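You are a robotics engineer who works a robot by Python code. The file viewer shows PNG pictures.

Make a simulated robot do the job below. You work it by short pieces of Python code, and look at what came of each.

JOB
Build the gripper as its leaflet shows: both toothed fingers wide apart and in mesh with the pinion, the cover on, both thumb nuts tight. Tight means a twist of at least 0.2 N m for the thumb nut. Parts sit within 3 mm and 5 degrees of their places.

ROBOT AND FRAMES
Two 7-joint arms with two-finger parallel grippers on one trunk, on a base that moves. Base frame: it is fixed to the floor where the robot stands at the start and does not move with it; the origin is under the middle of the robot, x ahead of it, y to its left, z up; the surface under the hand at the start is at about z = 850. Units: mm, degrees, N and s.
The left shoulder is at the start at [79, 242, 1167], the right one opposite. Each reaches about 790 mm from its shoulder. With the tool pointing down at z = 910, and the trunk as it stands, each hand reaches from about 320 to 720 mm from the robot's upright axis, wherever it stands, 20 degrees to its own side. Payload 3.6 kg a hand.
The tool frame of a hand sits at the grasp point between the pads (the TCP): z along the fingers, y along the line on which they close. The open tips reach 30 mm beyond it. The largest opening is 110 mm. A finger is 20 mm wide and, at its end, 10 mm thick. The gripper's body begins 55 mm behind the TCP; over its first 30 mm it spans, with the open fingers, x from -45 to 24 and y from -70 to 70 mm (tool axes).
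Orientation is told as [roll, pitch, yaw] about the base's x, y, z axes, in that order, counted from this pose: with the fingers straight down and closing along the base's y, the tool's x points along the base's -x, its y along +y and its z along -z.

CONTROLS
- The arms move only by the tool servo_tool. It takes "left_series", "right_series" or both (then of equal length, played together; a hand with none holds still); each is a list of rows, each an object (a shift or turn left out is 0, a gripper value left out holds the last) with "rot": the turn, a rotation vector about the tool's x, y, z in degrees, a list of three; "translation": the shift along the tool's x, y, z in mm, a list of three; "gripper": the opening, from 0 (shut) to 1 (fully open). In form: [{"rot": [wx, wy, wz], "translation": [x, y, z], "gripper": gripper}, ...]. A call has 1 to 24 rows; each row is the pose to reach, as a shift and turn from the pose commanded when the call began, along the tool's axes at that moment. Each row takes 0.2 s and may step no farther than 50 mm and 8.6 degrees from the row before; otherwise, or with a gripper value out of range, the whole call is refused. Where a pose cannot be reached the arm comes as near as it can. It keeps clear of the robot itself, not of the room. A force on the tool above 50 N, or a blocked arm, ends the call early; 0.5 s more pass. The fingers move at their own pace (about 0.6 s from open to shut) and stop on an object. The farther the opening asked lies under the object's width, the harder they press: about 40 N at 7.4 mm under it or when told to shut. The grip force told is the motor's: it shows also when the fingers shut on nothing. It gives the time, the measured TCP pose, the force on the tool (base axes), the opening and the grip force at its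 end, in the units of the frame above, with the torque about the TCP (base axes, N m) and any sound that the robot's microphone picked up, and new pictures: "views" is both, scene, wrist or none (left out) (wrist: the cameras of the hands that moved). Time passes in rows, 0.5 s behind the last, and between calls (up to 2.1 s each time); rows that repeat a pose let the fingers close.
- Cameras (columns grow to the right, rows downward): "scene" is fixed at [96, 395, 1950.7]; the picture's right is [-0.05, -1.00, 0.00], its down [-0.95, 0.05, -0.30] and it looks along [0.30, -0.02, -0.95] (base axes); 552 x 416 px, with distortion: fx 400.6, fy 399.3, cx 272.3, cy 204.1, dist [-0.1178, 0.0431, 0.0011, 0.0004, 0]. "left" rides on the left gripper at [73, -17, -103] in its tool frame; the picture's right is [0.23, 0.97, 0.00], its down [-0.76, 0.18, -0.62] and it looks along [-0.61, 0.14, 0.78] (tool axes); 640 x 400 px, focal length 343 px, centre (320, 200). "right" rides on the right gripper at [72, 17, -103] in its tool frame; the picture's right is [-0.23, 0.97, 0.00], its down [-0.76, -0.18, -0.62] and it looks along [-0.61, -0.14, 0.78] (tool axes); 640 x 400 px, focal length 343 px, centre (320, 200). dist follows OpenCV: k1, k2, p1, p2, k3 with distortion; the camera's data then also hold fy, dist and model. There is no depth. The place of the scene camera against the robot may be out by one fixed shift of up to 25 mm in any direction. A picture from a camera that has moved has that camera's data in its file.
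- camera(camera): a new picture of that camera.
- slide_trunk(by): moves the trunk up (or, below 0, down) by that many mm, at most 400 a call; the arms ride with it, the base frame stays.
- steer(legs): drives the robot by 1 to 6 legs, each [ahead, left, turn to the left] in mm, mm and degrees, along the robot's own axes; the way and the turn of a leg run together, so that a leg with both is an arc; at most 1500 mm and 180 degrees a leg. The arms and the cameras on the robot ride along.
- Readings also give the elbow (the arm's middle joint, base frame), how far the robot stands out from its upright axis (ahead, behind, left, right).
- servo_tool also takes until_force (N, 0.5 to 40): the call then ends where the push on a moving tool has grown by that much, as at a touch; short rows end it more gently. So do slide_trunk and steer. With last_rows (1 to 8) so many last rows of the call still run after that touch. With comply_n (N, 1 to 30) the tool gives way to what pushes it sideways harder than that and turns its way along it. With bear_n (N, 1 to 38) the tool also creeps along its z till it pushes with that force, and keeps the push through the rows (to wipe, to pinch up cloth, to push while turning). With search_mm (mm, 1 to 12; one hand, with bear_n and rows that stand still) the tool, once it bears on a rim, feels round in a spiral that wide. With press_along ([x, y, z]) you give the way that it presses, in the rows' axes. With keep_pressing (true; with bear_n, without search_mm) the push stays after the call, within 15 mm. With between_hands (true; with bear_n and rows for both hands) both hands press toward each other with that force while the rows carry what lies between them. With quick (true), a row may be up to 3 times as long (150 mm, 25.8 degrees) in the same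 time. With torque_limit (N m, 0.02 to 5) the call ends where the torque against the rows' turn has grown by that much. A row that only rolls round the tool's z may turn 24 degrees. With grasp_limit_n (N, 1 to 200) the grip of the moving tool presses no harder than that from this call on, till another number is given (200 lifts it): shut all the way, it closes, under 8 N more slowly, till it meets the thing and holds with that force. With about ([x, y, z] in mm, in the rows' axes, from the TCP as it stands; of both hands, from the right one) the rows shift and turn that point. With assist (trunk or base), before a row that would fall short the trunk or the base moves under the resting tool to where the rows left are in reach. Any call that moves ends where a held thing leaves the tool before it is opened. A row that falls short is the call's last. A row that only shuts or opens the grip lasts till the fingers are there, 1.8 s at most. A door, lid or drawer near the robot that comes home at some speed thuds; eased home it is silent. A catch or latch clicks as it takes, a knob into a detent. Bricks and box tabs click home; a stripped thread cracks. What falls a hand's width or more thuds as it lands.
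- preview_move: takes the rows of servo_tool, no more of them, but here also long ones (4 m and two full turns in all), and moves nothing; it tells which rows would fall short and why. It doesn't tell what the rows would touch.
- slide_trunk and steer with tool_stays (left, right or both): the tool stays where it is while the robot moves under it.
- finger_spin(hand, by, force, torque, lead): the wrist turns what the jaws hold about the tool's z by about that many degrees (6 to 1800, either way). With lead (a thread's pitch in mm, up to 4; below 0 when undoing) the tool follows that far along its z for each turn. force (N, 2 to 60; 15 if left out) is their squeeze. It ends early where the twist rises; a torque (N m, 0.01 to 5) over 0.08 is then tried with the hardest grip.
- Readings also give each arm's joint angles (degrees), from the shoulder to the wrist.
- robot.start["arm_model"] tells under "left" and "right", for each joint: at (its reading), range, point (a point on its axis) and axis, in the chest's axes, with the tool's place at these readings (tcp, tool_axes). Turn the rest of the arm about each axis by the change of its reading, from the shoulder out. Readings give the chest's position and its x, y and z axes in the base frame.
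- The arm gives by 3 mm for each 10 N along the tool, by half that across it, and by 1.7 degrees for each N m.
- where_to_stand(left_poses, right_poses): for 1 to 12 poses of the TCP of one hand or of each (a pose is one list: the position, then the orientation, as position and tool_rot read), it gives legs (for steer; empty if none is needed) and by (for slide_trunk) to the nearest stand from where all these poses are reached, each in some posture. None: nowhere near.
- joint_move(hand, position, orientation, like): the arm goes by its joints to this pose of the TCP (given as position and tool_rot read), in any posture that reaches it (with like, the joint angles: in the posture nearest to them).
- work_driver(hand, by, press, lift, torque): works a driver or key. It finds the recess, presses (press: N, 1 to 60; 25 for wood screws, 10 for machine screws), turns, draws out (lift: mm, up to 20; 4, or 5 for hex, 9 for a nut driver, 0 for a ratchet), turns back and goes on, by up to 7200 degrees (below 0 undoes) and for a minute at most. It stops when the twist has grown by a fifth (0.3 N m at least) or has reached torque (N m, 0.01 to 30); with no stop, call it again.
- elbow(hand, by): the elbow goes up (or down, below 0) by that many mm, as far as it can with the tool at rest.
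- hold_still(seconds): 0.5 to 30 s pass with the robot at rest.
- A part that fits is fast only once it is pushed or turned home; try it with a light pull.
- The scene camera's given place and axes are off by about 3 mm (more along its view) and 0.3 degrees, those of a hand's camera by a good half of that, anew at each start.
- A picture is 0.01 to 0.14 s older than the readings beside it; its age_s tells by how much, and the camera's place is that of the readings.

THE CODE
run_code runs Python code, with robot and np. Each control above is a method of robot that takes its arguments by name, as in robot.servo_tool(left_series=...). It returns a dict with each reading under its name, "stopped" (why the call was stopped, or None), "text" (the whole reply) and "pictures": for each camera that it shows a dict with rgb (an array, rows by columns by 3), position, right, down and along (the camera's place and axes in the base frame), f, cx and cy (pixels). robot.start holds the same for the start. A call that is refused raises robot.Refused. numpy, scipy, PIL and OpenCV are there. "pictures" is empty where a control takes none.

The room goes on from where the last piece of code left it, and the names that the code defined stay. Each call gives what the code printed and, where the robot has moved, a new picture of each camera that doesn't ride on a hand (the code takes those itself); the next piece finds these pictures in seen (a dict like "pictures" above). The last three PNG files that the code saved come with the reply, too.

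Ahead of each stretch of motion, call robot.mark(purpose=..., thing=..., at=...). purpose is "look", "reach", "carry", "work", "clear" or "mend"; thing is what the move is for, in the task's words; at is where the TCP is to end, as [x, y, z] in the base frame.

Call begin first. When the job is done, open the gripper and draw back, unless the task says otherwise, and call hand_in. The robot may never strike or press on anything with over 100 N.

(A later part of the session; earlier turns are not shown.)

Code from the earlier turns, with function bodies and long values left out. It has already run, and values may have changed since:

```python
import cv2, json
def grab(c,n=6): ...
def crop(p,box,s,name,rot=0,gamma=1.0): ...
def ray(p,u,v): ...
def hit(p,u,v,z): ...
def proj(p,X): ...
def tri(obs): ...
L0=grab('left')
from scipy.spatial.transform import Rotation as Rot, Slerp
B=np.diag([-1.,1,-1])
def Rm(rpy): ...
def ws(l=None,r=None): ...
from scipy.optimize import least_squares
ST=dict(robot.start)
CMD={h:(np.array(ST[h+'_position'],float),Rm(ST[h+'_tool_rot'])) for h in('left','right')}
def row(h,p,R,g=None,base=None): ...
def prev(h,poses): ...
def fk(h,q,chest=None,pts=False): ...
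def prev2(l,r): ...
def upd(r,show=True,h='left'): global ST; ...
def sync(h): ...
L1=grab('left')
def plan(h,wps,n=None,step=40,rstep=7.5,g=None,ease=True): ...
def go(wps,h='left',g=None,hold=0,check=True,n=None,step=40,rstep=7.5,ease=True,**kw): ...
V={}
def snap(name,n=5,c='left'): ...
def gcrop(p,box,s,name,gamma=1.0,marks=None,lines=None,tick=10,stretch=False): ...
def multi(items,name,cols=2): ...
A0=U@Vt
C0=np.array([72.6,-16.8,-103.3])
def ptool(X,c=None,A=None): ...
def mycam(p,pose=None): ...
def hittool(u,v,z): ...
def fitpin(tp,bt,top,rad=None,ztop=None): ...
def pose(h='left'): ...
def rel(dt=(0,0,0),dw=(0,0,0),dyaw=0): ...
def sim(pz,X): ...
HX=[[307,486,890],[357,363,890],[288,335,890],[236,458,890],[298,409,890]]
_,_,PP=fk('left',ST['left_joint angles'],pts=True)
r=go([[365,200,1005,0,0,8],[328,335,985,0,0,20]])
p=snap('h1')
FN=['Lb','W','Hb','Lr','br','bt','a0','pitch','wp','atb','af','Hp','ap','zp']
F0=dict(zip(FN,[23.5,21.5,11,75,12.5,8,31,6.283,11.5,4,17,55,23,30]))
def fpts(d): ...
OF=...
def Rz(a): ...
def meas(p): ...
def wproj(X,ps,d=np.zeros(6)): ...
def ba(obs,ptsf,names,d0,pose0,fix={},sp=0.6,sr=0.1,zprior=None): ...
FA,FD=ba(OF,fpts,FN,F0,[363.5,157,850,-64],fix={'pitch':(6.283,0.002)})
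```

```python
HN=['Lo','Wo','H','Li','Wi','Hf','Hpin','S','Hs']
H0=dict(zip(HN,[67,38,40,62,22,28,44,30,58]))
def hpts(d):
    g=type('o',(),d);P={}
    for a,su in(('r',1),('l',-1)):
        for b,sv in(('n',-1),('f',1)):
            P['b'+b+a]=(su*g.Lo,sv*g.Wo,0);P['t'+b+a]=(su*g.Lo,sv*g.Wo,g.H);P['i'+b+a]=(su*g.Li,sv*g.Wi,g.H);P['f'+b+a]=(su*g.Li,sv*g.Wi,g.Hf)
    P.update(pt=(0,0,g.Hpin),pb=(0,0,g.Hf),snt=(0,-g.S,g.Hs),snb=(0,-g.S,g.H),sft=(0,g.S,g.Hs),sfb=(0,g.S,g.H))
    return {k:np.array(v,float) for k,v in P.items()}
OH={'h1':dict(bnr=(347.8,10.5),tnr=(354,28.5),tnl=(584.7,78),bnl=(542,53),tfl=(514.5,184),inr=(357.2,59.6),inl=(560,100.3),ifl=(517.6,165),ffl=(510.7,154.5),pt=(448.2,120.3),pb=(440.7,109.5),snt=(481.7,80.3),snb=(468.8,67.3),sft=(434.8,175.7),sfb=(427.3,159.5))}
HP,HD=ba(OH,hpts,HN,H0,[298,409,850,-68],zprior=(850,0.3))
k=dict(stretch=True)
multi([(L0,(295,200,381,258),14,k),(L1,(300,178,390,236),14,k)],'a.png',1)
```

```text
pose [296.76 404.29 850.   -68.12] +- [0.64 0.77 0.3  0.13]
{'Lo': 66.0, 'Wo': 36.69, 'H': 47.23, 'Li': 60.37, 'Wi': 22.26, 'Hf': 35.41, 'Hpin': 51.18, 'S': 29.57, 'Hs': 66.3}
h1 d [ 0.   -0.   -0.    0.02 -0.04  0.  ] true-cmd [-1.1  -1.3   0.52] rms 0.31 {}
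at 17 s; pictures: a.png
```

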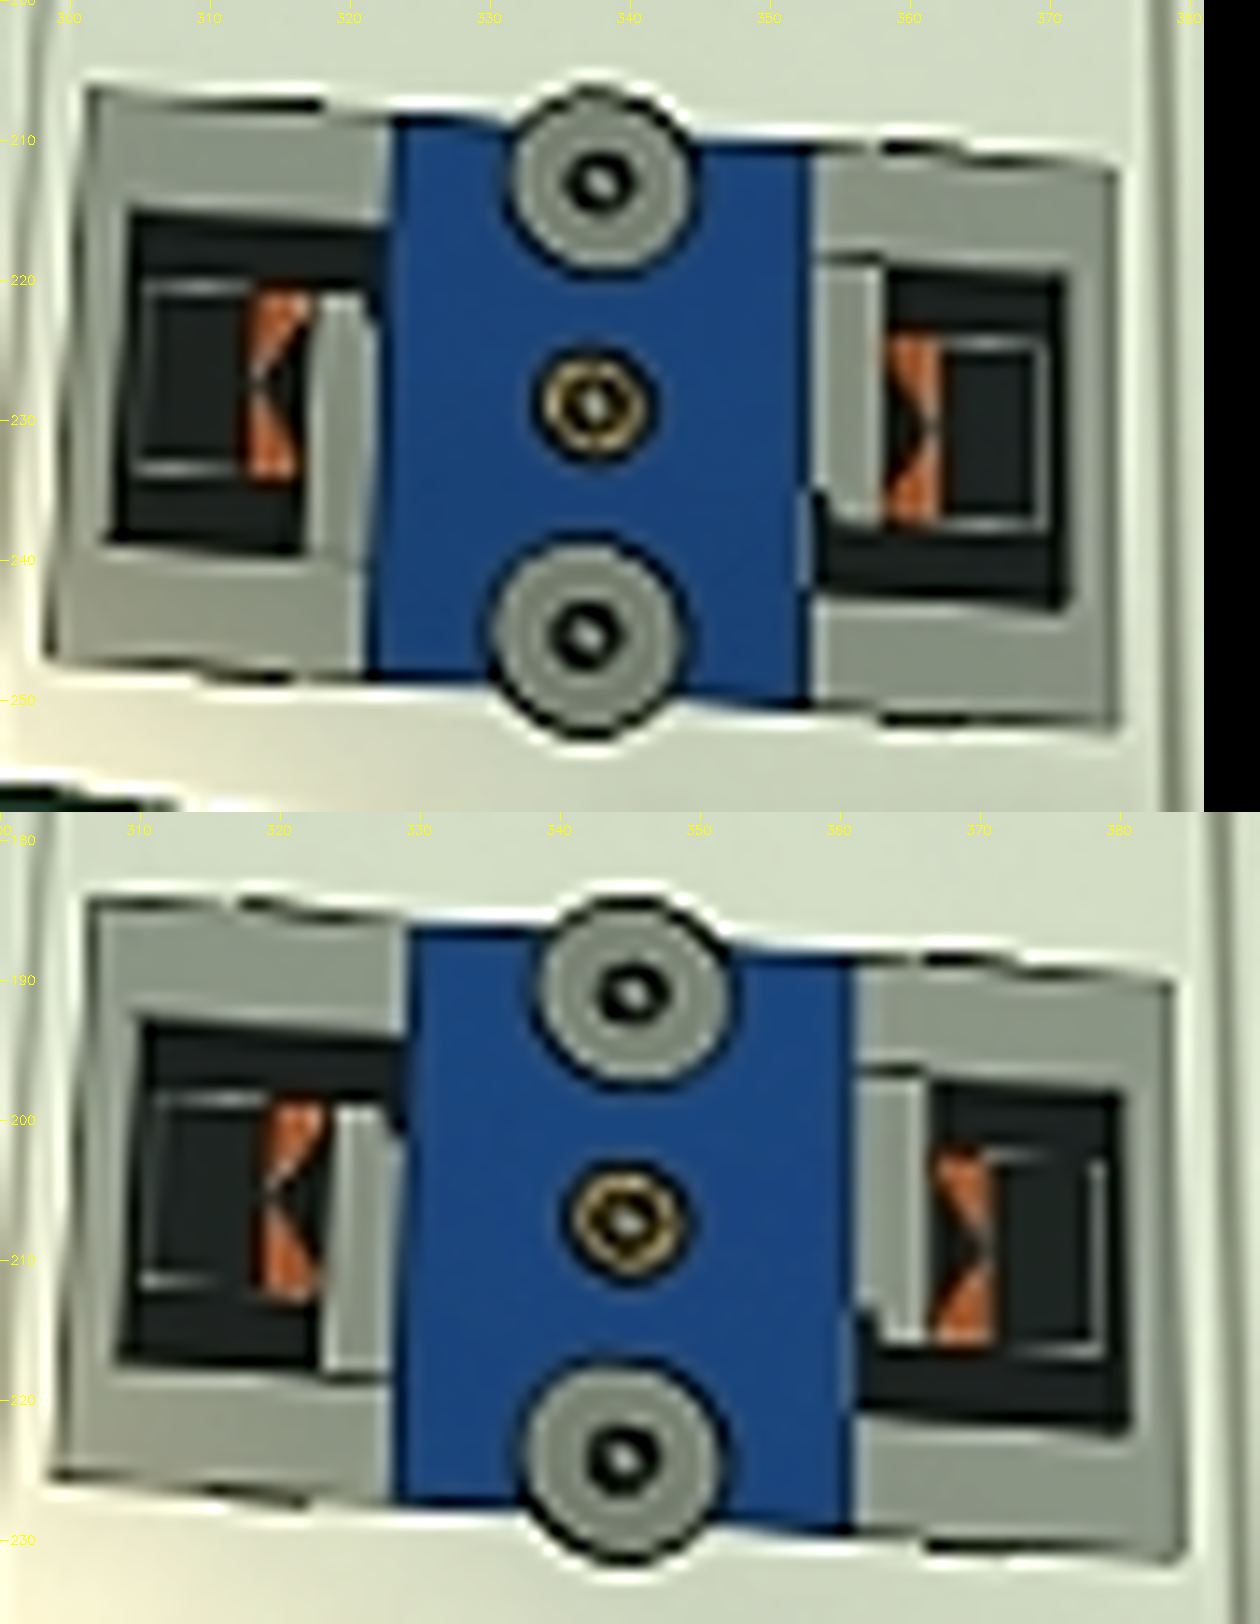

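```python
r=go([[305,390,975,0,0,21.5],[297.8,405.5,958,0,0,22]],step=30)
p=snap('h2')
def showfit(v,ptsf,d,ps,box,s,name,keys=None,**kw):
    P=ptsf(d);keys=keys or list(P);X=np.array([P[k] for k in keys])@Rz(ps[3]).T+ps[:3];uv=wproj(X,meas(V[v]))
    print({k:q.round(1).tolist() for k,q in zip(keys,uv) if box[0]<q[0]<box[2] and box[1]<q[1]<box[3]})
    gcrop(V[v],box,s,name,**kw)
showfit('h2',hpts,HD,HP,(160,10,345,200),8.5,'a.png',stretch=True)
showfit('h2',hpts,HD,HP,(300,30,500,220),8,'b.png',stretch=True)
```

```text
stop None t 17.8 {'position': [296.3, 405.7, 959.0], 'tool_rot': [0.1, 0.1, 22.2], 'wrist_force': [-0.6, 0.6, -1.1], 'torque': [0.01, -0.02, -0.02], 'grip_width': 12.7, 'grip_force': 27.8, 'joint angles': [115.9, 104.5, -125.5, 137.9, 104.9, -99.4, 88.6]}
{"left joints allow a turn about the tool's z of": [260.0, -80.0]}
h2 cam in cmd frame [  72.63  -16.93 -104.9 ] tcp-cmd [-1.5  0.2  1. ]
{'inr': [196.1, 40.1], 'fnr': [203.1, 33.7], 'bfr': [206.7, 113.6], 'tfr': [184.6, 150.4], 'ifr': [195.4, 129.0], 'ffr': [201.4, 119.1], 'pt': [317.3, 118.0], 'pb': [317.4, 105.2], 'snt': [333.1, 69.1], 'snb': [331.7, 55.6], 'sft': [304.5, 182.5], 'sfb': [305.6, 162.7]}
{'bnl': [442.6, 46.2], 'tnl': [470.9, 73.3], 'inl': [446.1, 99.5], 'fnl': [439.5, 90.6], 'bfl': [396.6, 153.1], 'tfl': [410.6, 193.6], 'ifl': [411.2, 172.4], 'ffl': [407.0, 161.4], 'pt': [317.3, 118.0], 'pb': [317.4, 105.2], 'snt': [333.1, 69.1], 'snb': [331.7, 55.6], 'sft': [304.5, 182.5], 'sfb': [305.6, 162.7]}
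at 18 s; pictures: scene, a.png, b.png
```

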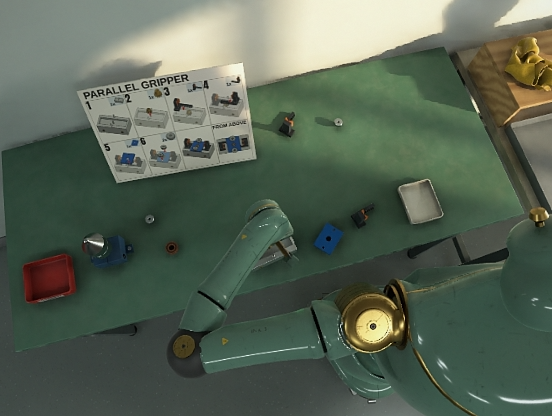

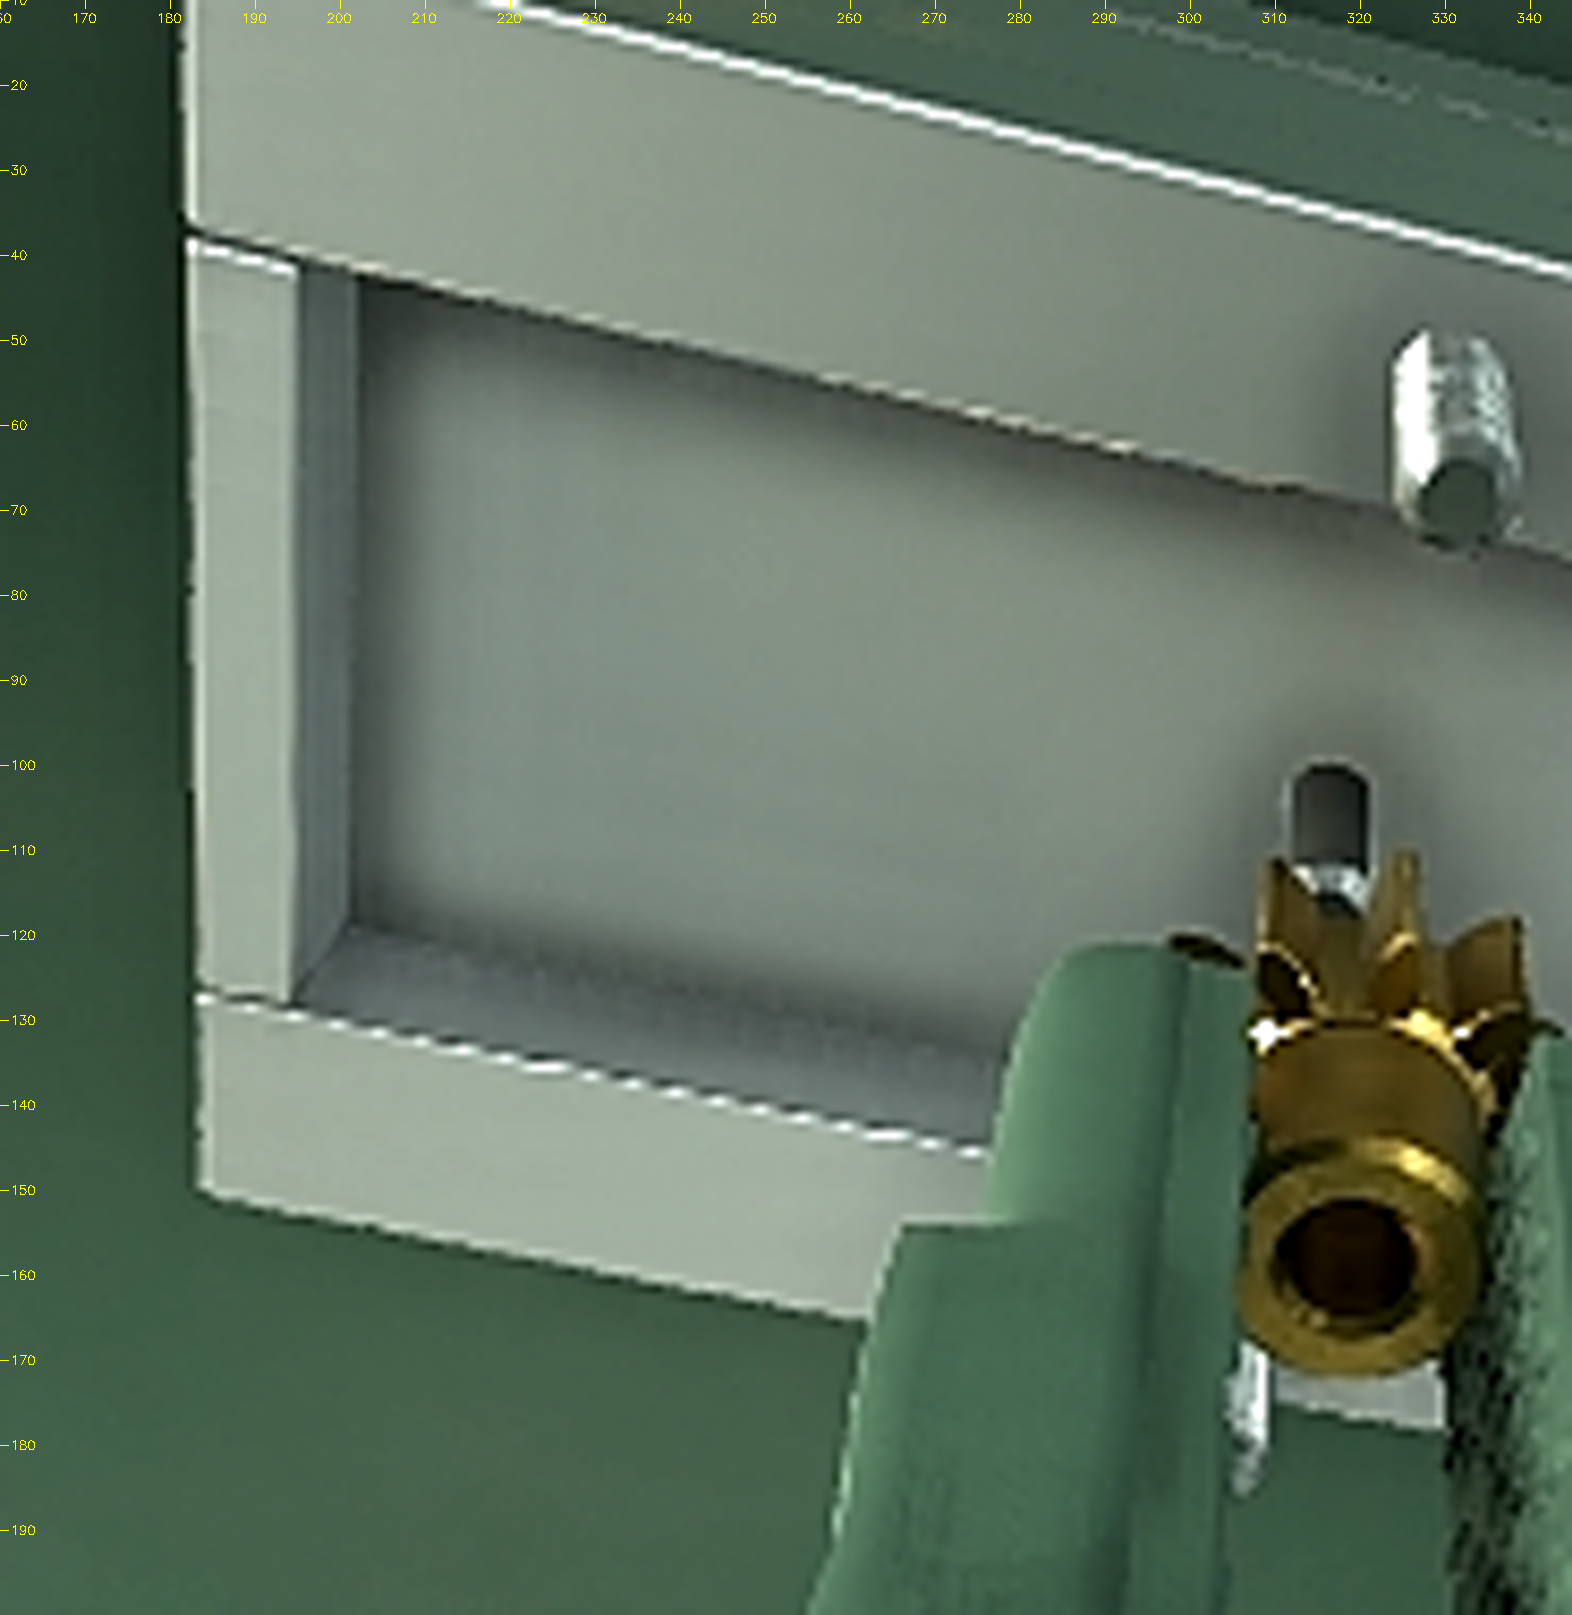

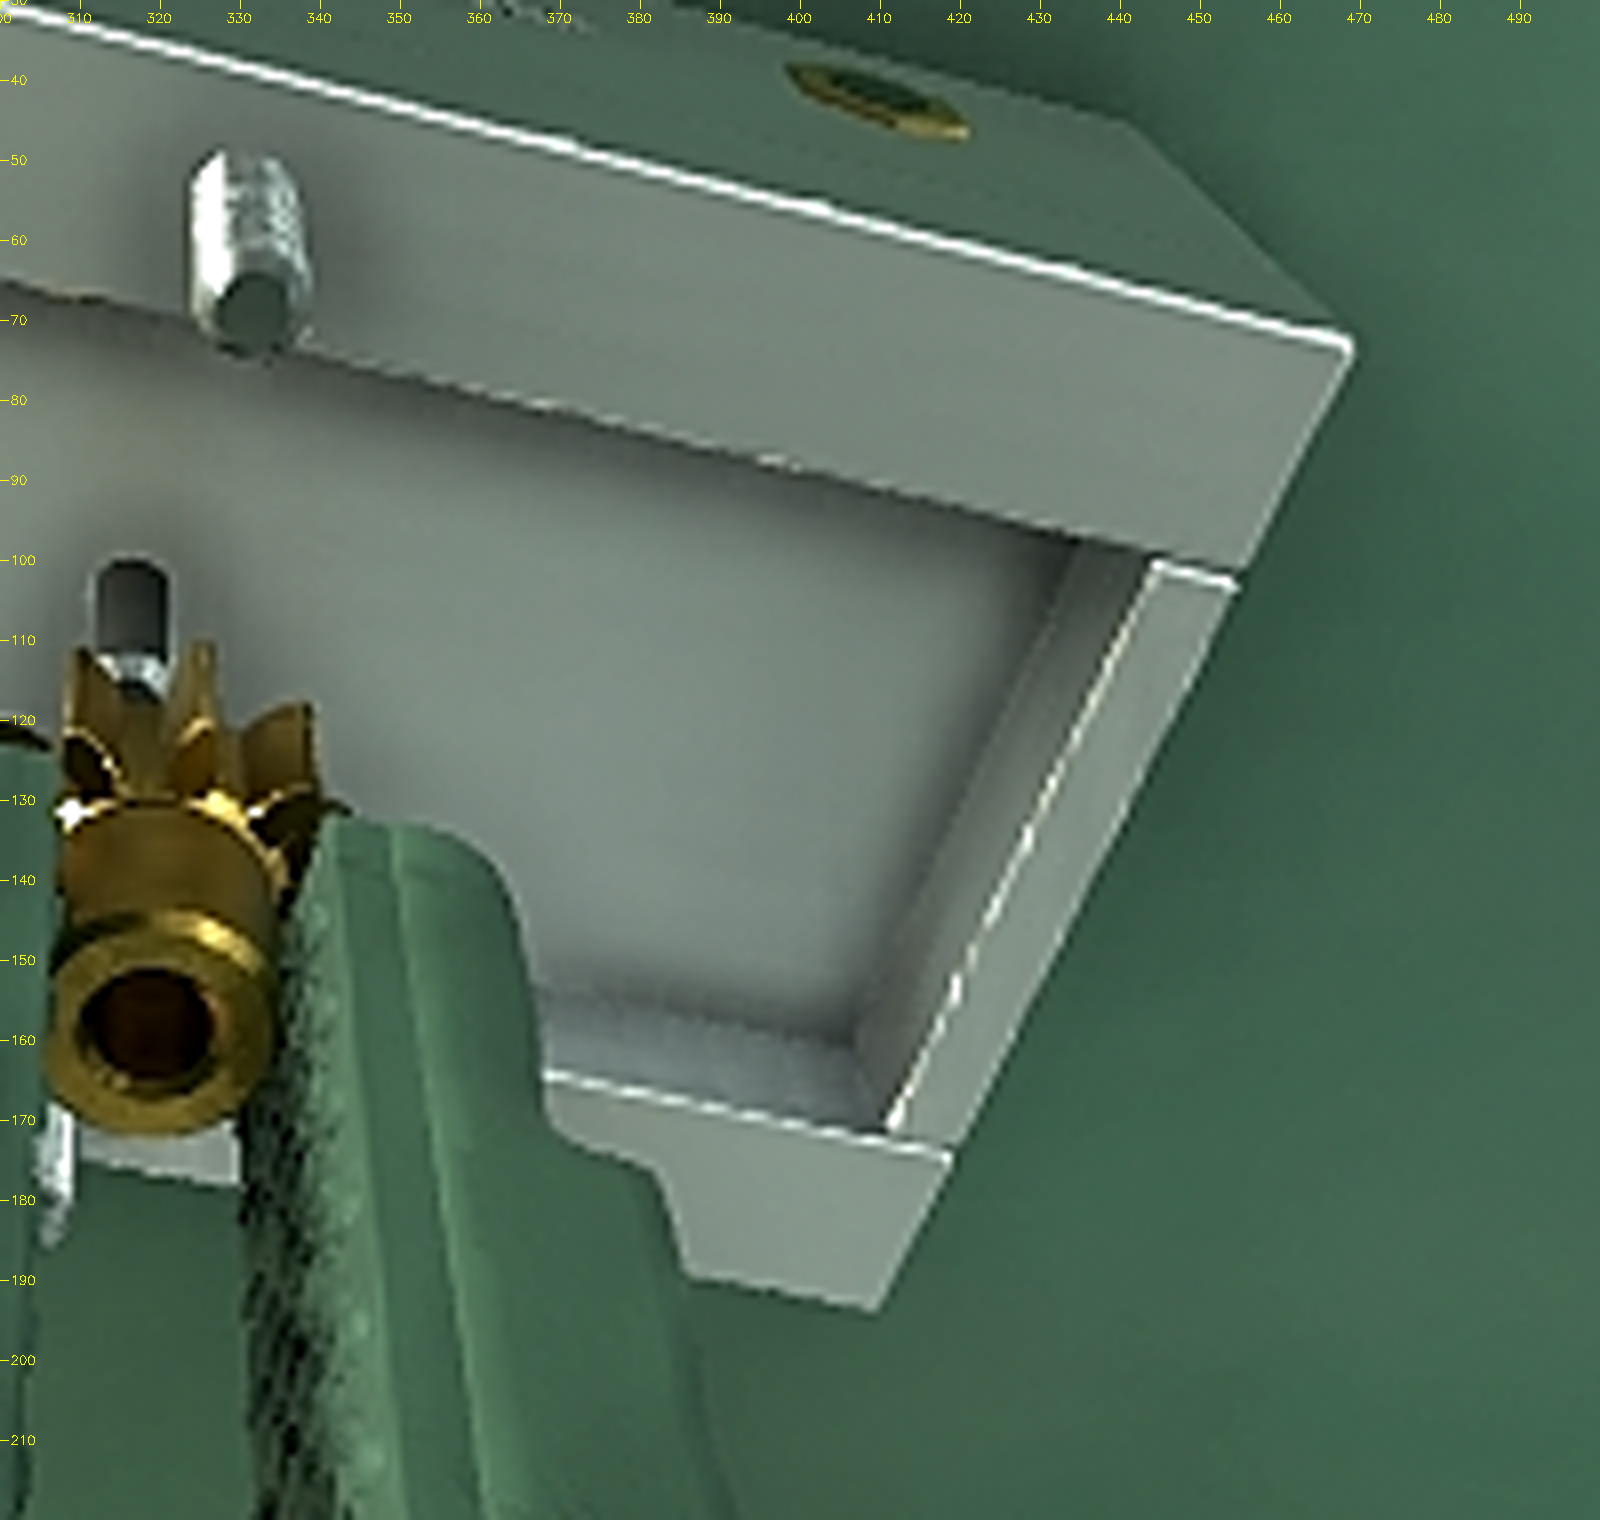

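```python
OH['h2']=dict(inr=(195.3,40.3),tfr=(183.2,150.5),ifr=(194.4,128.8),ffr=(201,119),pb=(316.5,104.7),pt=(316.5,118),snt=(331.7,68.6),snb=(330.5,55.2),bnl=(441.3,45.3),tnl=(469.8,73),inl=(444.3,99.2),tfl=(409.7,194.2),ifl=(410.3,172.5),ffl=(406.5,161.3))
# keep the fitted hand pose of every view
import inspect
TRUE={}
def ba(obs,ptsf,names,d0,pose0,fix={},sp=0.6,sr=0.1,zprior=None,quiet=False):
    vs=list(obs);ms=[meas(V[v]) for v in vs];n=len(names)
    def res(x):
        d=dict(d0);d.update(zip(names,x[4:4+n]));P=ptsf(d);R=Rz(x[3]);e=[]
        for i,v in enumerate(vs):
            dd=x[4+n+6*i:10+n+6*i];X=np.array([P[k] for k in obs[v]])@R.T+x[:3]
            e+=list(np.ravel(wproj(X,ms[i],dd)-np.array(list(obs[v].values())))/0.4)
        for i,v in enumerate(vs):
            dd=x[4+n+6*i:10+n+6*i];e+=list(dd[:3]/sp)+list(dd[3:]/sr)
        e+=[(d[k]-v)/s_ for k,(v,s_) in fix.items()]+[(d[k]-d0[k])/30 for k in names]
        if zprior: e.append((x[2]-zprior[0])/zprior[1])
        return np.array(e)
    s=least_squares(res,np.r_[pose0,[d0[k] for k in names],np.zeros(6*len(vs))],loss='soft_l1',f_scale=2)
    sd=np.sqrt(np.diag(np.linalg.inv(s.jac.T@s.jac)));d=dict(d0);d.update(zip(names,s.x[4:4+n]))
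    print('pose',s.x[:4],'+-',sd[:4]);print({k:round(float(d[k]),2) for k in names});j=0
    for i,v in enumerate(vs):
        e=s.fun[j:j+2*len(obs[v])].reshape(-1,2)*0.4;j+=2*len(obs[v]);dd=s.x[4+n+6*i:10+n+6*i]
        TRUE[v]=(ms[i][0]+dd[:3],Rot.from_rotvec(dd[3:],degrees=True).as_matrix()@ms[i][1])
        print(v,'d',dd,'true-cmd',ms[i][0]+dd[:3]-V[v]['cmd'][0],'rms',np.sqrt((e**2).mean()).round(2),{k:q.round(1).tolist() for k,q in zip(obs[v],e) if np.abs(q).max()>0.9})
    return s.x[:4],d
ba(OH,hpts,HN,H0,[298,409,850,-68])
HP,HD=ba(OH,hpts,HN,H0,[298,409,850,-68],zprior=(850,0.6))
P_,R_=TRUE['h2'];print('pin top in tool',R_.T@(HP[:3]+[0,0,HD['Hpin']]-P_),'rpy',Rot.from_matrix(R_@B).as_euler('xyz',degrees=True))
tp3={2:(308.8,121),3:(326.3,120.1),4:(340,128.8)};bt3={1:(298,120.3),2:(310,110.8),3:(325.6,110),4:(338.5,118),5:(344,131)}
for zt in (32,33,34): x=fitpin(tp3,bt3,(318.7,158),ztop=zt)
print(meas(V['p2'])[0],meas(V['p3'])[0])
```

```text
pose [296.55 403.48 851.11 -68.09] +- [0.68 0.94 2.54 0.08]
{'Lo': 65.54, 'Wo': 36.51, 'H': 47.37, 'Li': 59.83, 'Wi': 22.07, 'Hf': 35.51, 'Hpin': 51.29, 'S': 29.41, 'Hs': 66.2}
h1 d [ 0.   -0.01 -0.05 -0.02 -0.05  0.  ] true-cmd [-1.1  -1.3   0.47] rms 0.33 {}
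h2 d [-0.    0.01  0.05 -0.03  0.02 -0.  ] true-cmd [-0.68  0.13  1.08] rms 0.25 {}
pose [296.76 403.82 850.06 -68.09] +- [0.47 0.53 0.59 0.08]
{'Lo': 65.84, 'Wo': 36.68, 'H': 47.61, 'Li': 60.1, 'Wi': 22.17, 'Hf': 35.7, 'Hpin': 51.55, 'S': 29.54, 'Hs': 66.52}
h1 d [ 0.06 -0.15 -0.02 -0.03 -0.05  0.  ] true-cmd [-1.04 -1.45  0.49] rms 0.33 {}
h2 d [-0.06  0.15 -0.03 -0.03  0.02 -0.  ] true-cmd [-0.74  0.28  1.  ] rms 0.25 {}
pin top in tool [ 0.94 -1.75 57.38] rpy [ 0.05  0.07 22.13]
[   0.98   -0.28   42.42   32.     19.93 -106.09   11.49] 0.39998251765325676
[   0.43   -0.16   43.5    33.     20.84 -106.09   11.57] 0.39998236306087165
[  -0.11   -0.04   44.58   34.     21.75 -106.09   11.66] 0.39998242323594013
[ 508.85 -153.78  894.06] [ 508.33 -154.68  894.23]
at 18 s; pictures: none, as the robot has not moved
```

```python
def track(ref,new,keys,obs,ptsf,d,ps,half=9,srch=8):
    P=ptsf(d);out={};pr=TRUE.get(ref) or meas(V[ref]);pn=meas(V[new])
    g0=cv2.cvtColor(V[ref]['rgb'],cv2.COLOR_RGB2GRAY).astype(np.float32);g1=cv2.cvtColor(V[new]['rgb'],cv2.COLOR_RGB2GRAY).astype(np.float32)
    cn=mycam(V[new],pn);sc={}
    for k in keys:
        X=Rz(ps[3])@P[k]+ps[:3]
        if k in obs[ref]: X=hit(mycam(V[ref],pr),*obs[ref][k],X[2])
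        Q=X+np.array([[-5,-5,0],[5,-5,0],[5,5,0],[-5,5,0]])
        Hm=cv2.getPerspectiveTransform(wproj(Q,pn).astype(np.float32),wproj(Q,pr).astype(np.float32));c=wproj(X,pn)[0]
        if not(half<c[0]<640-half and half<c[1]<400-half): continue
        up=5
        def grid(h): a=np.arange(-h*up,h*up+1)/up;return np.stack(np.meshgrid(c[0]+a,c[1]+a),-1).astype(np.float32)
        m=cv2.perspectiveTransform(grid(half),Hm)-0.5;T=cv2.remap(g0,m[...,0],m[...,1],cv2.INTER_CUBIC,borderMode=cv2.BORDER_REPLICATE)
        m=grid(half+srch)-0.5;I=cv2.remap(g1,m[...,0],m[...,1],cv2.INTER_CUBIC,borderMode=cv2.BORDER_REPLICATE)
        T=cv2.GaussianBlur(T,(0,0),3);I=cv2.GaussianBlur(I,(0,0),3)
        _,mx,_,loc=cv2.minMaxLoc(cv2.matchTemplate(I,T,cv2.TM_CCOEFF_NORMED));sc[k]=round(mx,2)
        if mx>0.85: out[k]=tuple(c+np.array(loc)/up-srch)
    print(sc);return out
def loc(v,obs,ptsf,d,ps):
    # hand pose of view v against the (fixed) object
    m=meas(V[v]);P=ptsf(d);X=np.array([P[k] for k in obs])@Rz(ps[3]).T+ps[:3];uv=np.array(list(obs.values()))
    s=least_squares(lambda dd:np.r_[np.ravel(wproj(X,m,dd)-uv)/0.4,dd[:2]/1.5,dd[2]/0.6,dd[3:5]/0.1,dd[5]/0.3],np.zeros(6),loss='soft_l1',f_scale=2)
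    TRUE[v]=(m[0]+s.x[:3],Rot.from_rotvec(s.x[3:],degrees=True).as_matrix()@m[1])
    print(v,'d',s.x,'true',TRUE[v][0],Rot.from_matrix(TRUE[v][1]@B).as_euler('xyz',degrees=True),'true-cmd',TRUE[v][0]-V[v]['cmd'][0],'maxres',np.abs(s.fun[:-6]*0.4).max().round(2));return TRUE[v]
def hw(u,v,z): return Rz(HP[3])@np.array([u,v,z],float)+HP[:3]
r=go([rel((0.8,-1.65,10.5),dyaw=-1)])
p=snap('h3');o=track('h2','h3',['inr','tfr','ifr','ffr','snt','bnl','tnl','inl','tfl','ifl','ffl'],OH,hpts,HD,HP)
P_,R_=loc('h3',o,hpts,HD,HP);print('pin top in tool',R_.T@(hw(0,0,HD['Hpin'])-P_))
gcrop(p,(260,40,390,190),8,'a.png')
```

```text
stop None t 18.4 {'position': [296.7, 403.3, 947.8], 'tool_rot': [0.1, 0.2, 21.1], 'wrist_force': [-0.3, 0.2, 0.5], 'torque': [0.05, 0.0, -0.01], 'grip_width': 12.7, 'grip_force': 27.6, 'joint angles': [115.1, 103.3, -127.6, 137.5, 101.9, -96.4, 87.4]}
{"left joints allow a turn about the tool's z of": [260.0, -80.0]}
h3 cam in cmd frame [  73.55  -17.26 -104.8 ] tcp-cmd [-0.98 -0.37  0.3 ]
{'inr': 0.98, 'tfr': 1.0, 'ifr': 0.94, 'ffr': 0.98, 'snt': 0.97, 'bnl': 0.99, 'tnl': 0.98, 'inl': 0.96, 'tfl': 1.0, 'ifl': 0.9, 'ffl': 0.87}
h3 d [ 0.78  0.07  0.27 -0.04  0.05  0.05] true [297.69 403.32 948.45] [ 0.02  0.15 21.13] true-cmd [ 0.01 -0.35  0.95] maxres 1.59
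pin top in tool [ 0.56  0.78 46.84]
at 18 s; pictures: scene, a.png
```

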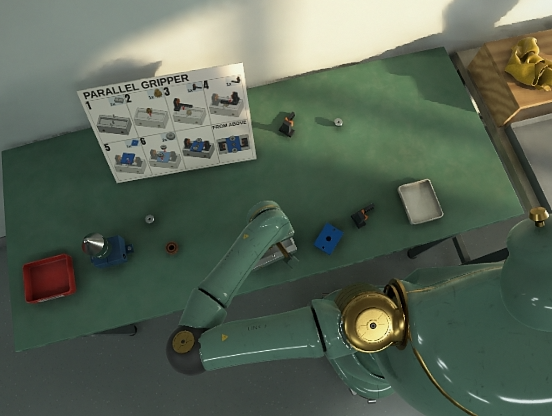

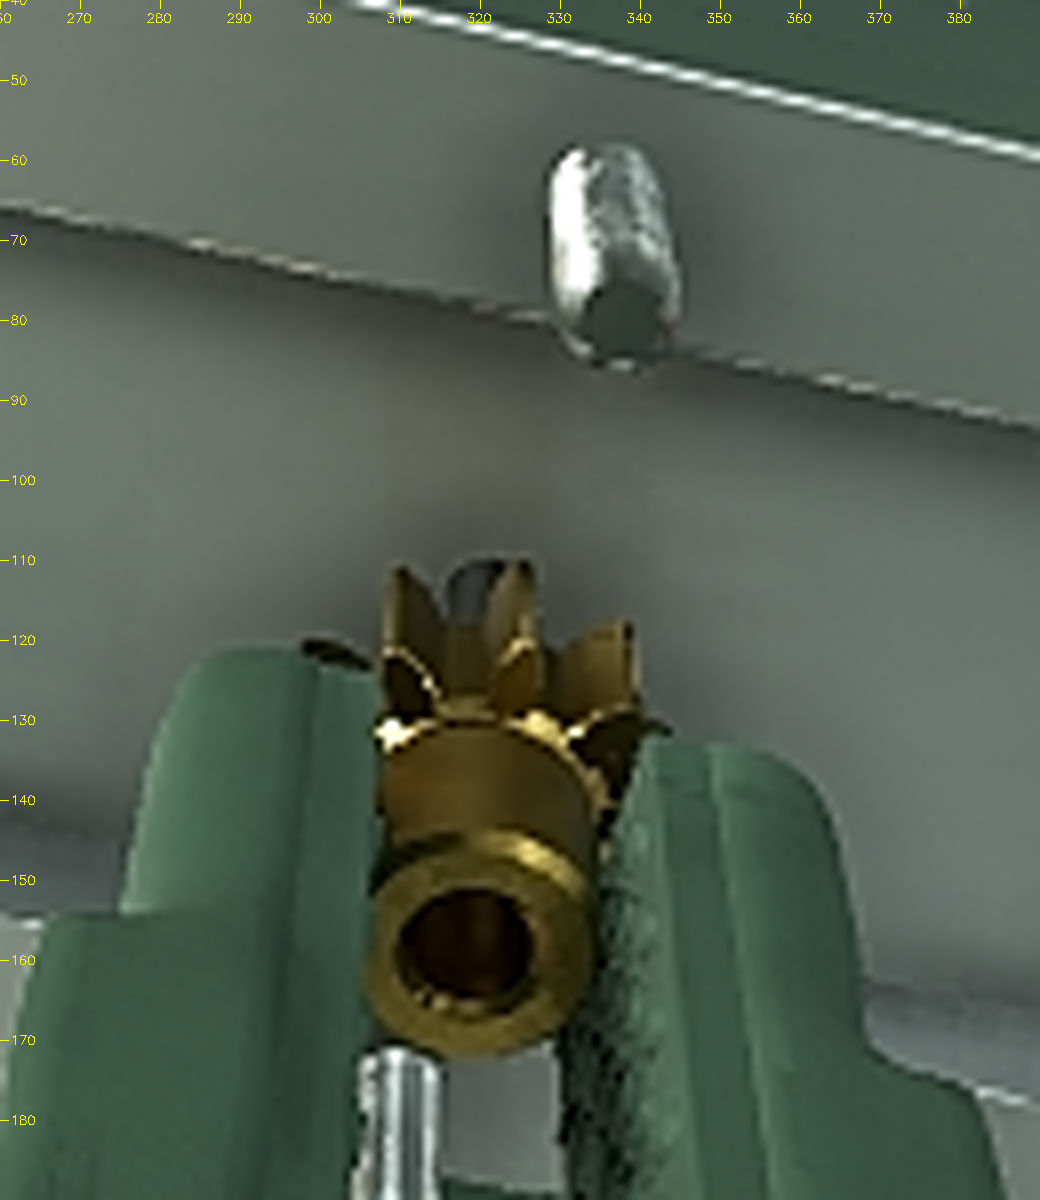

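```python
def rows_rel(lst,g=None,h='left',**kw):
    rows=[dict(translation=[float(a) for a in q[:3]],rot=[0,0,float(q[3]) if len(q)>3 else 0.]) for q in lst]
    if g is not None:
        gs=g if hasattr(g,'__len__') else [g]*len(rows)
        for r_,g_ in zip(rows,gs): r_['gripper']=g_/110.
    r=robot.servo_tool(**{h+'_series':rows},**kw);upd(r)
    P_,R_=CMD[h];CMD[h]=(P_+R_@np.array(rows[-1]['translation']),R_@Rot.from_rotvec(rows[-1]['rot'],degrees=True).as_matrix())
    if r['stopped'] or 'bear_n' in kw or 'comply_n' in kw: resync()
    return r
def resync():
    p=robot.camera(camera='left')['pictures']['left'];Rc=np.array([p['right'],p['down'],p['along']]).T@A0.T
    R=Rot.from_matrix([Rc,Rm(ST['left_tool_rot'])]).mean().as_matrix()
    f=np.array(ST['left_wrist_force']);f=np.where(np.abs(f)>2,f,0)
    CMD['left']=((np.array(ST['left_position'])+p['position']-R@C0)/2-f*[0.15,0.15,0.3],R);print('resync',pose())
r=rows_rel([(0.3,0.6,z) for z in (1,2.5,4,6,9,12,15,17,18.5,19.5)],until_force=8)
p=snap('h4');o=track('h2','h4',['inr','tfr','ifr','ffr','snt','bnl','tnl','inl','tfl','ifl'],OH,hpts,HD,HP)
P_,R_=loc('h4',o,hpts,HD,HP);print('pin base in tool',R_.T@(hw(0,0,HD['Hf'])-P_))
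gcrop(p,(250,70,400,220),8,'a.png')
```

```text
stop None t 20.8 {'position': [295.3, 404.3, 930.7], 'tool_rot': [0.1, 0.2, 21.1], 'wrist_force': [-0.2, 0.4, 5.5], 'torque': [0.04, 0.05, 0.0], 'grip_width': 12.7, 'grip_force': 27.4, 'joint angles': [104.3, 101.0, -122.3, 136.3, 96.8, -88.8, 85.6]}
{"left joints allow a turn about the tool's z of": [250.0, -80.0]}
h4 cam in cmd frame [  74.85  -17.57 -106.4 ] tcp-cmd [-1.88  0.18  2.7 ]
{'inr': 0.97, 'tfr': 1.0, 'ifr': 0.95, 'ffr': 0.96, 'snt': 0.97, 'bnl': 0.99, 'tnl': 0.99, 'inl': 0.95, 'tfl': 1.0, 'ifl': 0.93}
h4 d [0.88 0.31 0.11 0.01 0.1  0.09] true [296.48 403.96 930.39] [ 0.12  0.18 21.18] true-cmd [-0.71 -0.17  2.39] maxres 1.32
pin base in tool [-0.35 -0.33 44.63]
at 21 s; pictures: scene, a.png
```

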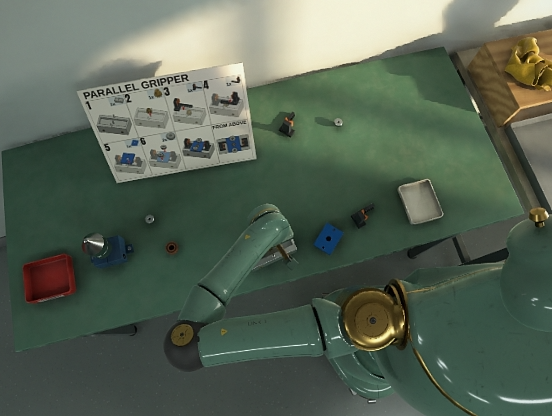

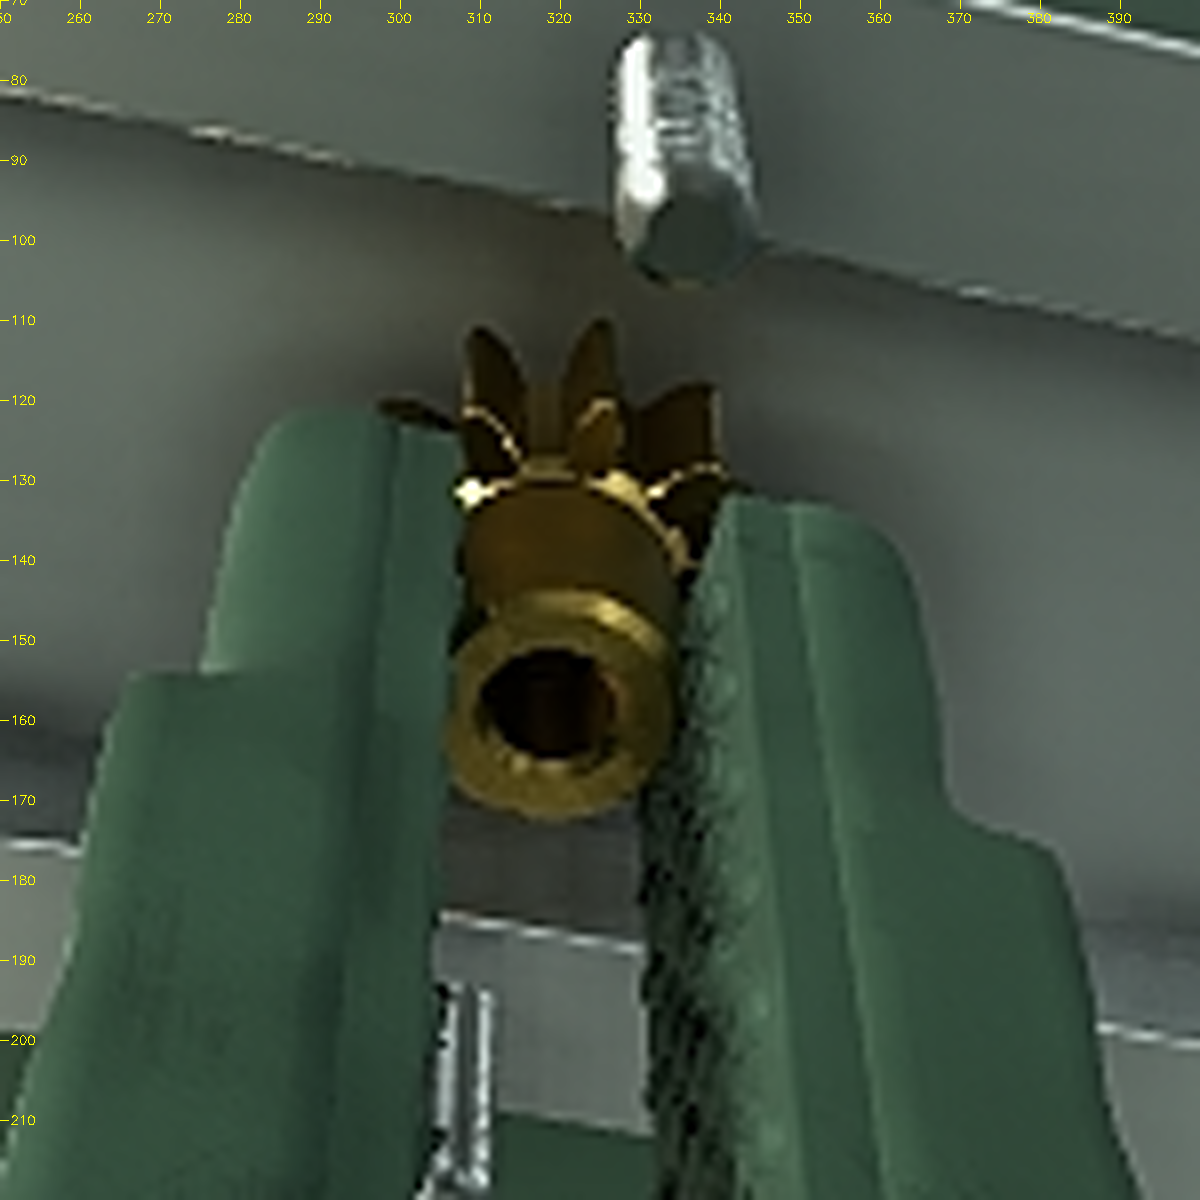

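```python
robot.mark(purpose='clear',thing='pinion',at=[297,404,965])
r=rows_rel([(0,0,-1),(0,0,-1.5),(0,0,-6),(0,0,-20),(0,0,-37)],g=46)
p=snap('h5');o=track('h2','h5',['inr','tfr','ifr','ffr','snt','bnl','tnl','inl','tfl','ifl'],OH,hpts,HD,HP)
P_,R_=loc('h5',o,hpts,HD,HP)
gcrop(p,(275,70,365,150),15,'a.png',gamma=0.7)
```

```text
stop None t 22.4 {'position': [294.4, 403.4, 964.0], 'tool_rot': [0.1, 0.2, 21.1], 'wrist_force': [0.6, 0.7, 0.1], 'torque': [-0.02, 0.0, 0.03], 'grip_width': 45.7, 'grip_force': 0.0, 'joint angles': [104.8, 103.3, -114.6, 138.7, 105.7, -97.0, 87.6]}
{"left joints allow a turn about the tool's z of": [260.0, -80.0]}
h5 cam in cmd frame [  73.36  -17.6  -103.4 ] tcp-cmd [-2.78 -0.72 -1.  ]
{'inr': 0.99, 'tfr': 1.0, 'ifr': 0.97, 'ffr': 0.99, 'snt': 0.98, 'bnl': 0.99, 'tnl': 0.99, 'inl': 0.96, 'tfl': 0.57, 'ifl': 0.68}
h5 d [ 0.68  0.74  1.03  0.04  0.03 -0.01] true [296.46 404.26 965.64] [ 0.13  0.1  21.11] true-cmd [-0.72  0.13  0.64] maxres 0.73
at 22 s; pictures: scene, a.png
```

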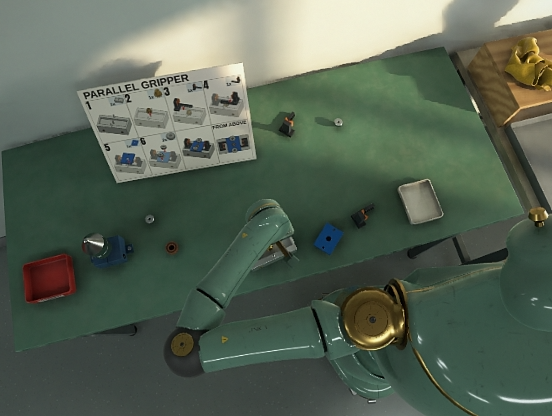

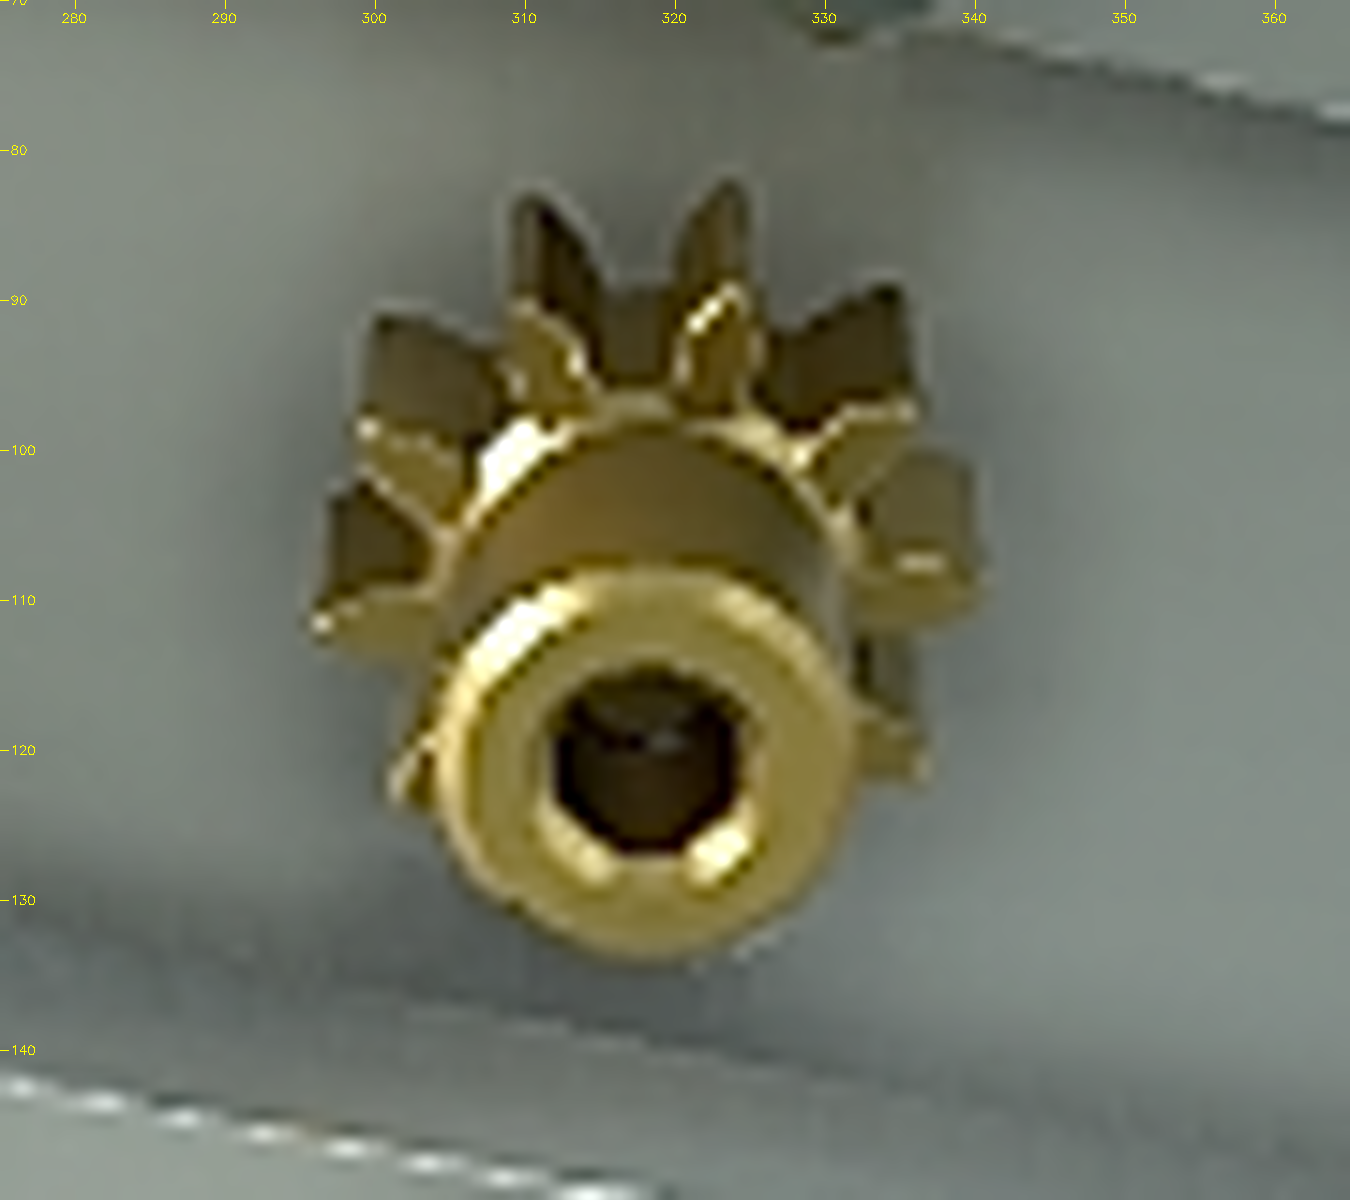

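```python
tp5={0:(295.7,111.7),1:(299.2,98.3),2:(309.7,90),3:(324,89),4:(336,96.8),5:(340.6,109.3),6:(336.7,121.7),9:(301.2,123.3)}
bt5={0:(297,103.3),1:(300.2,90.9),2:(310.2,82.7),3:(323.7,81.9),4:(334.7,89),5:(339.6,101)}
P_,R_=TRUE['h5'];x=fitpin(tp5,bt5,(318.2,121.5),ztop=P_[2]-(HP[2]+HD['Hf']+11))
print('centre in housing',Rz(HP[3]).T@(P_+R_@x[[0,1,2]]-HP[:3]))
ang=(180-x[5]+21.11-(HP[3]+90)+18)%36-18;print('tooth vs v',ang,'back at',FD['a0']+4.5*6.283+np.radians(ang)*10)
def fw(ps,a,b,z): return Rz(ps[3])@np.array([a,b,z],float)+ps[:3]
OFF=np.array([-0.7,0,0.7])
gA=fw(FA,11,0,0)-OFF
robot.mark(purpose='reach',thing='toothed finger',at=[gA[0],gA[1],905])
r=go([[345,320,980,0,0,-10],[gA[0]-3,gA[1]+25,975,0,0,-57],[gA[0],gA[1],952,0,0,-64]],g=50)
p=snap('a3');showfit('a3',fpts,FD,FA,(255,65,395,215),10,'a.png',gamma=0.7,stretch=True)
```

```text
[   0.08   -0.58   79.57   68.88   55.66 -105.98   11.75] 0.4243904058760677
centre in housing [-0.13 -0.34 36.01]
tooth vs v -2.8237573434757905 back at 58.751127610408886
stop None t 25.8 {'position': [367.6, 147.8, 950.9], 'tool_rot': [-0.1, 0.2, -63.8], 'wrist_force': [0.3, 0.3, -0.3], 'torque': [0.01, 0.03, 0.02], 'grip_width': 49.3, 'grip_force': 0.1, 'joint angles': [96.4, 41.3, -108.9, 131.7, 104.1, -90.8, 55.0]}
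{"left joints allow a turn about the tool's z of": [230.0, -120.0]}
a3 cam in cmd frame [  74.02  -15.8  -104.2 ] tcp-cmd [-0.15  0.1  -1.1 ]
{'b_bl': [356.9, 78.8], 'b_fr': [278.6, 99.8], 't_br': [283.2, 68.0], 't_bl': [358.6, 85.6], 't_fr': [276.8, 107.2], 't_fl': [347.4, 122.4], 'e_ot': [327.2, 188.9], 'e_ob': [326.9, 179.8], 'e_rt': [314.9, 186.6], 'e_rb': [315.0, 177.5], 'p_br': [295.6, 112.1], 'p_bl': [345.2, 122.8], 'p_fr': [290.6, 137.4], 'p_fl': [337.9, 147.1], 'o_r': [288.3, 148.4], 'o_l': [334.5, 157.6], 'o_rb': [291.4, 126.3], 'o_lb': [333.0, 135.0], 'q_fr': [295.7, 99.3], 'q_fl': [334.5, 107.9], 'tt0': [323.3, 129.3], 'tb0': [323.2, 121.3], 'tt1': [321.0, 138.2], 'tb1': [320.9, 130.0], 'tt2': [318.8, 146.8], 'tb2': [318.8, 138.4], 'tt3': [316.6, 155.1], 'tb3': [316.7, 146.6], 'tt4': [314.5, 163.1], 'tb4': [314.7, 154.4], 'tt5': [312.5, 170.8], 'tb5': [312.7, 162.0], 'tt6': [310.5, 178.3], 'tb6': [310.8, 169.4]}
at 26 s; pictures: scene, a.png
```

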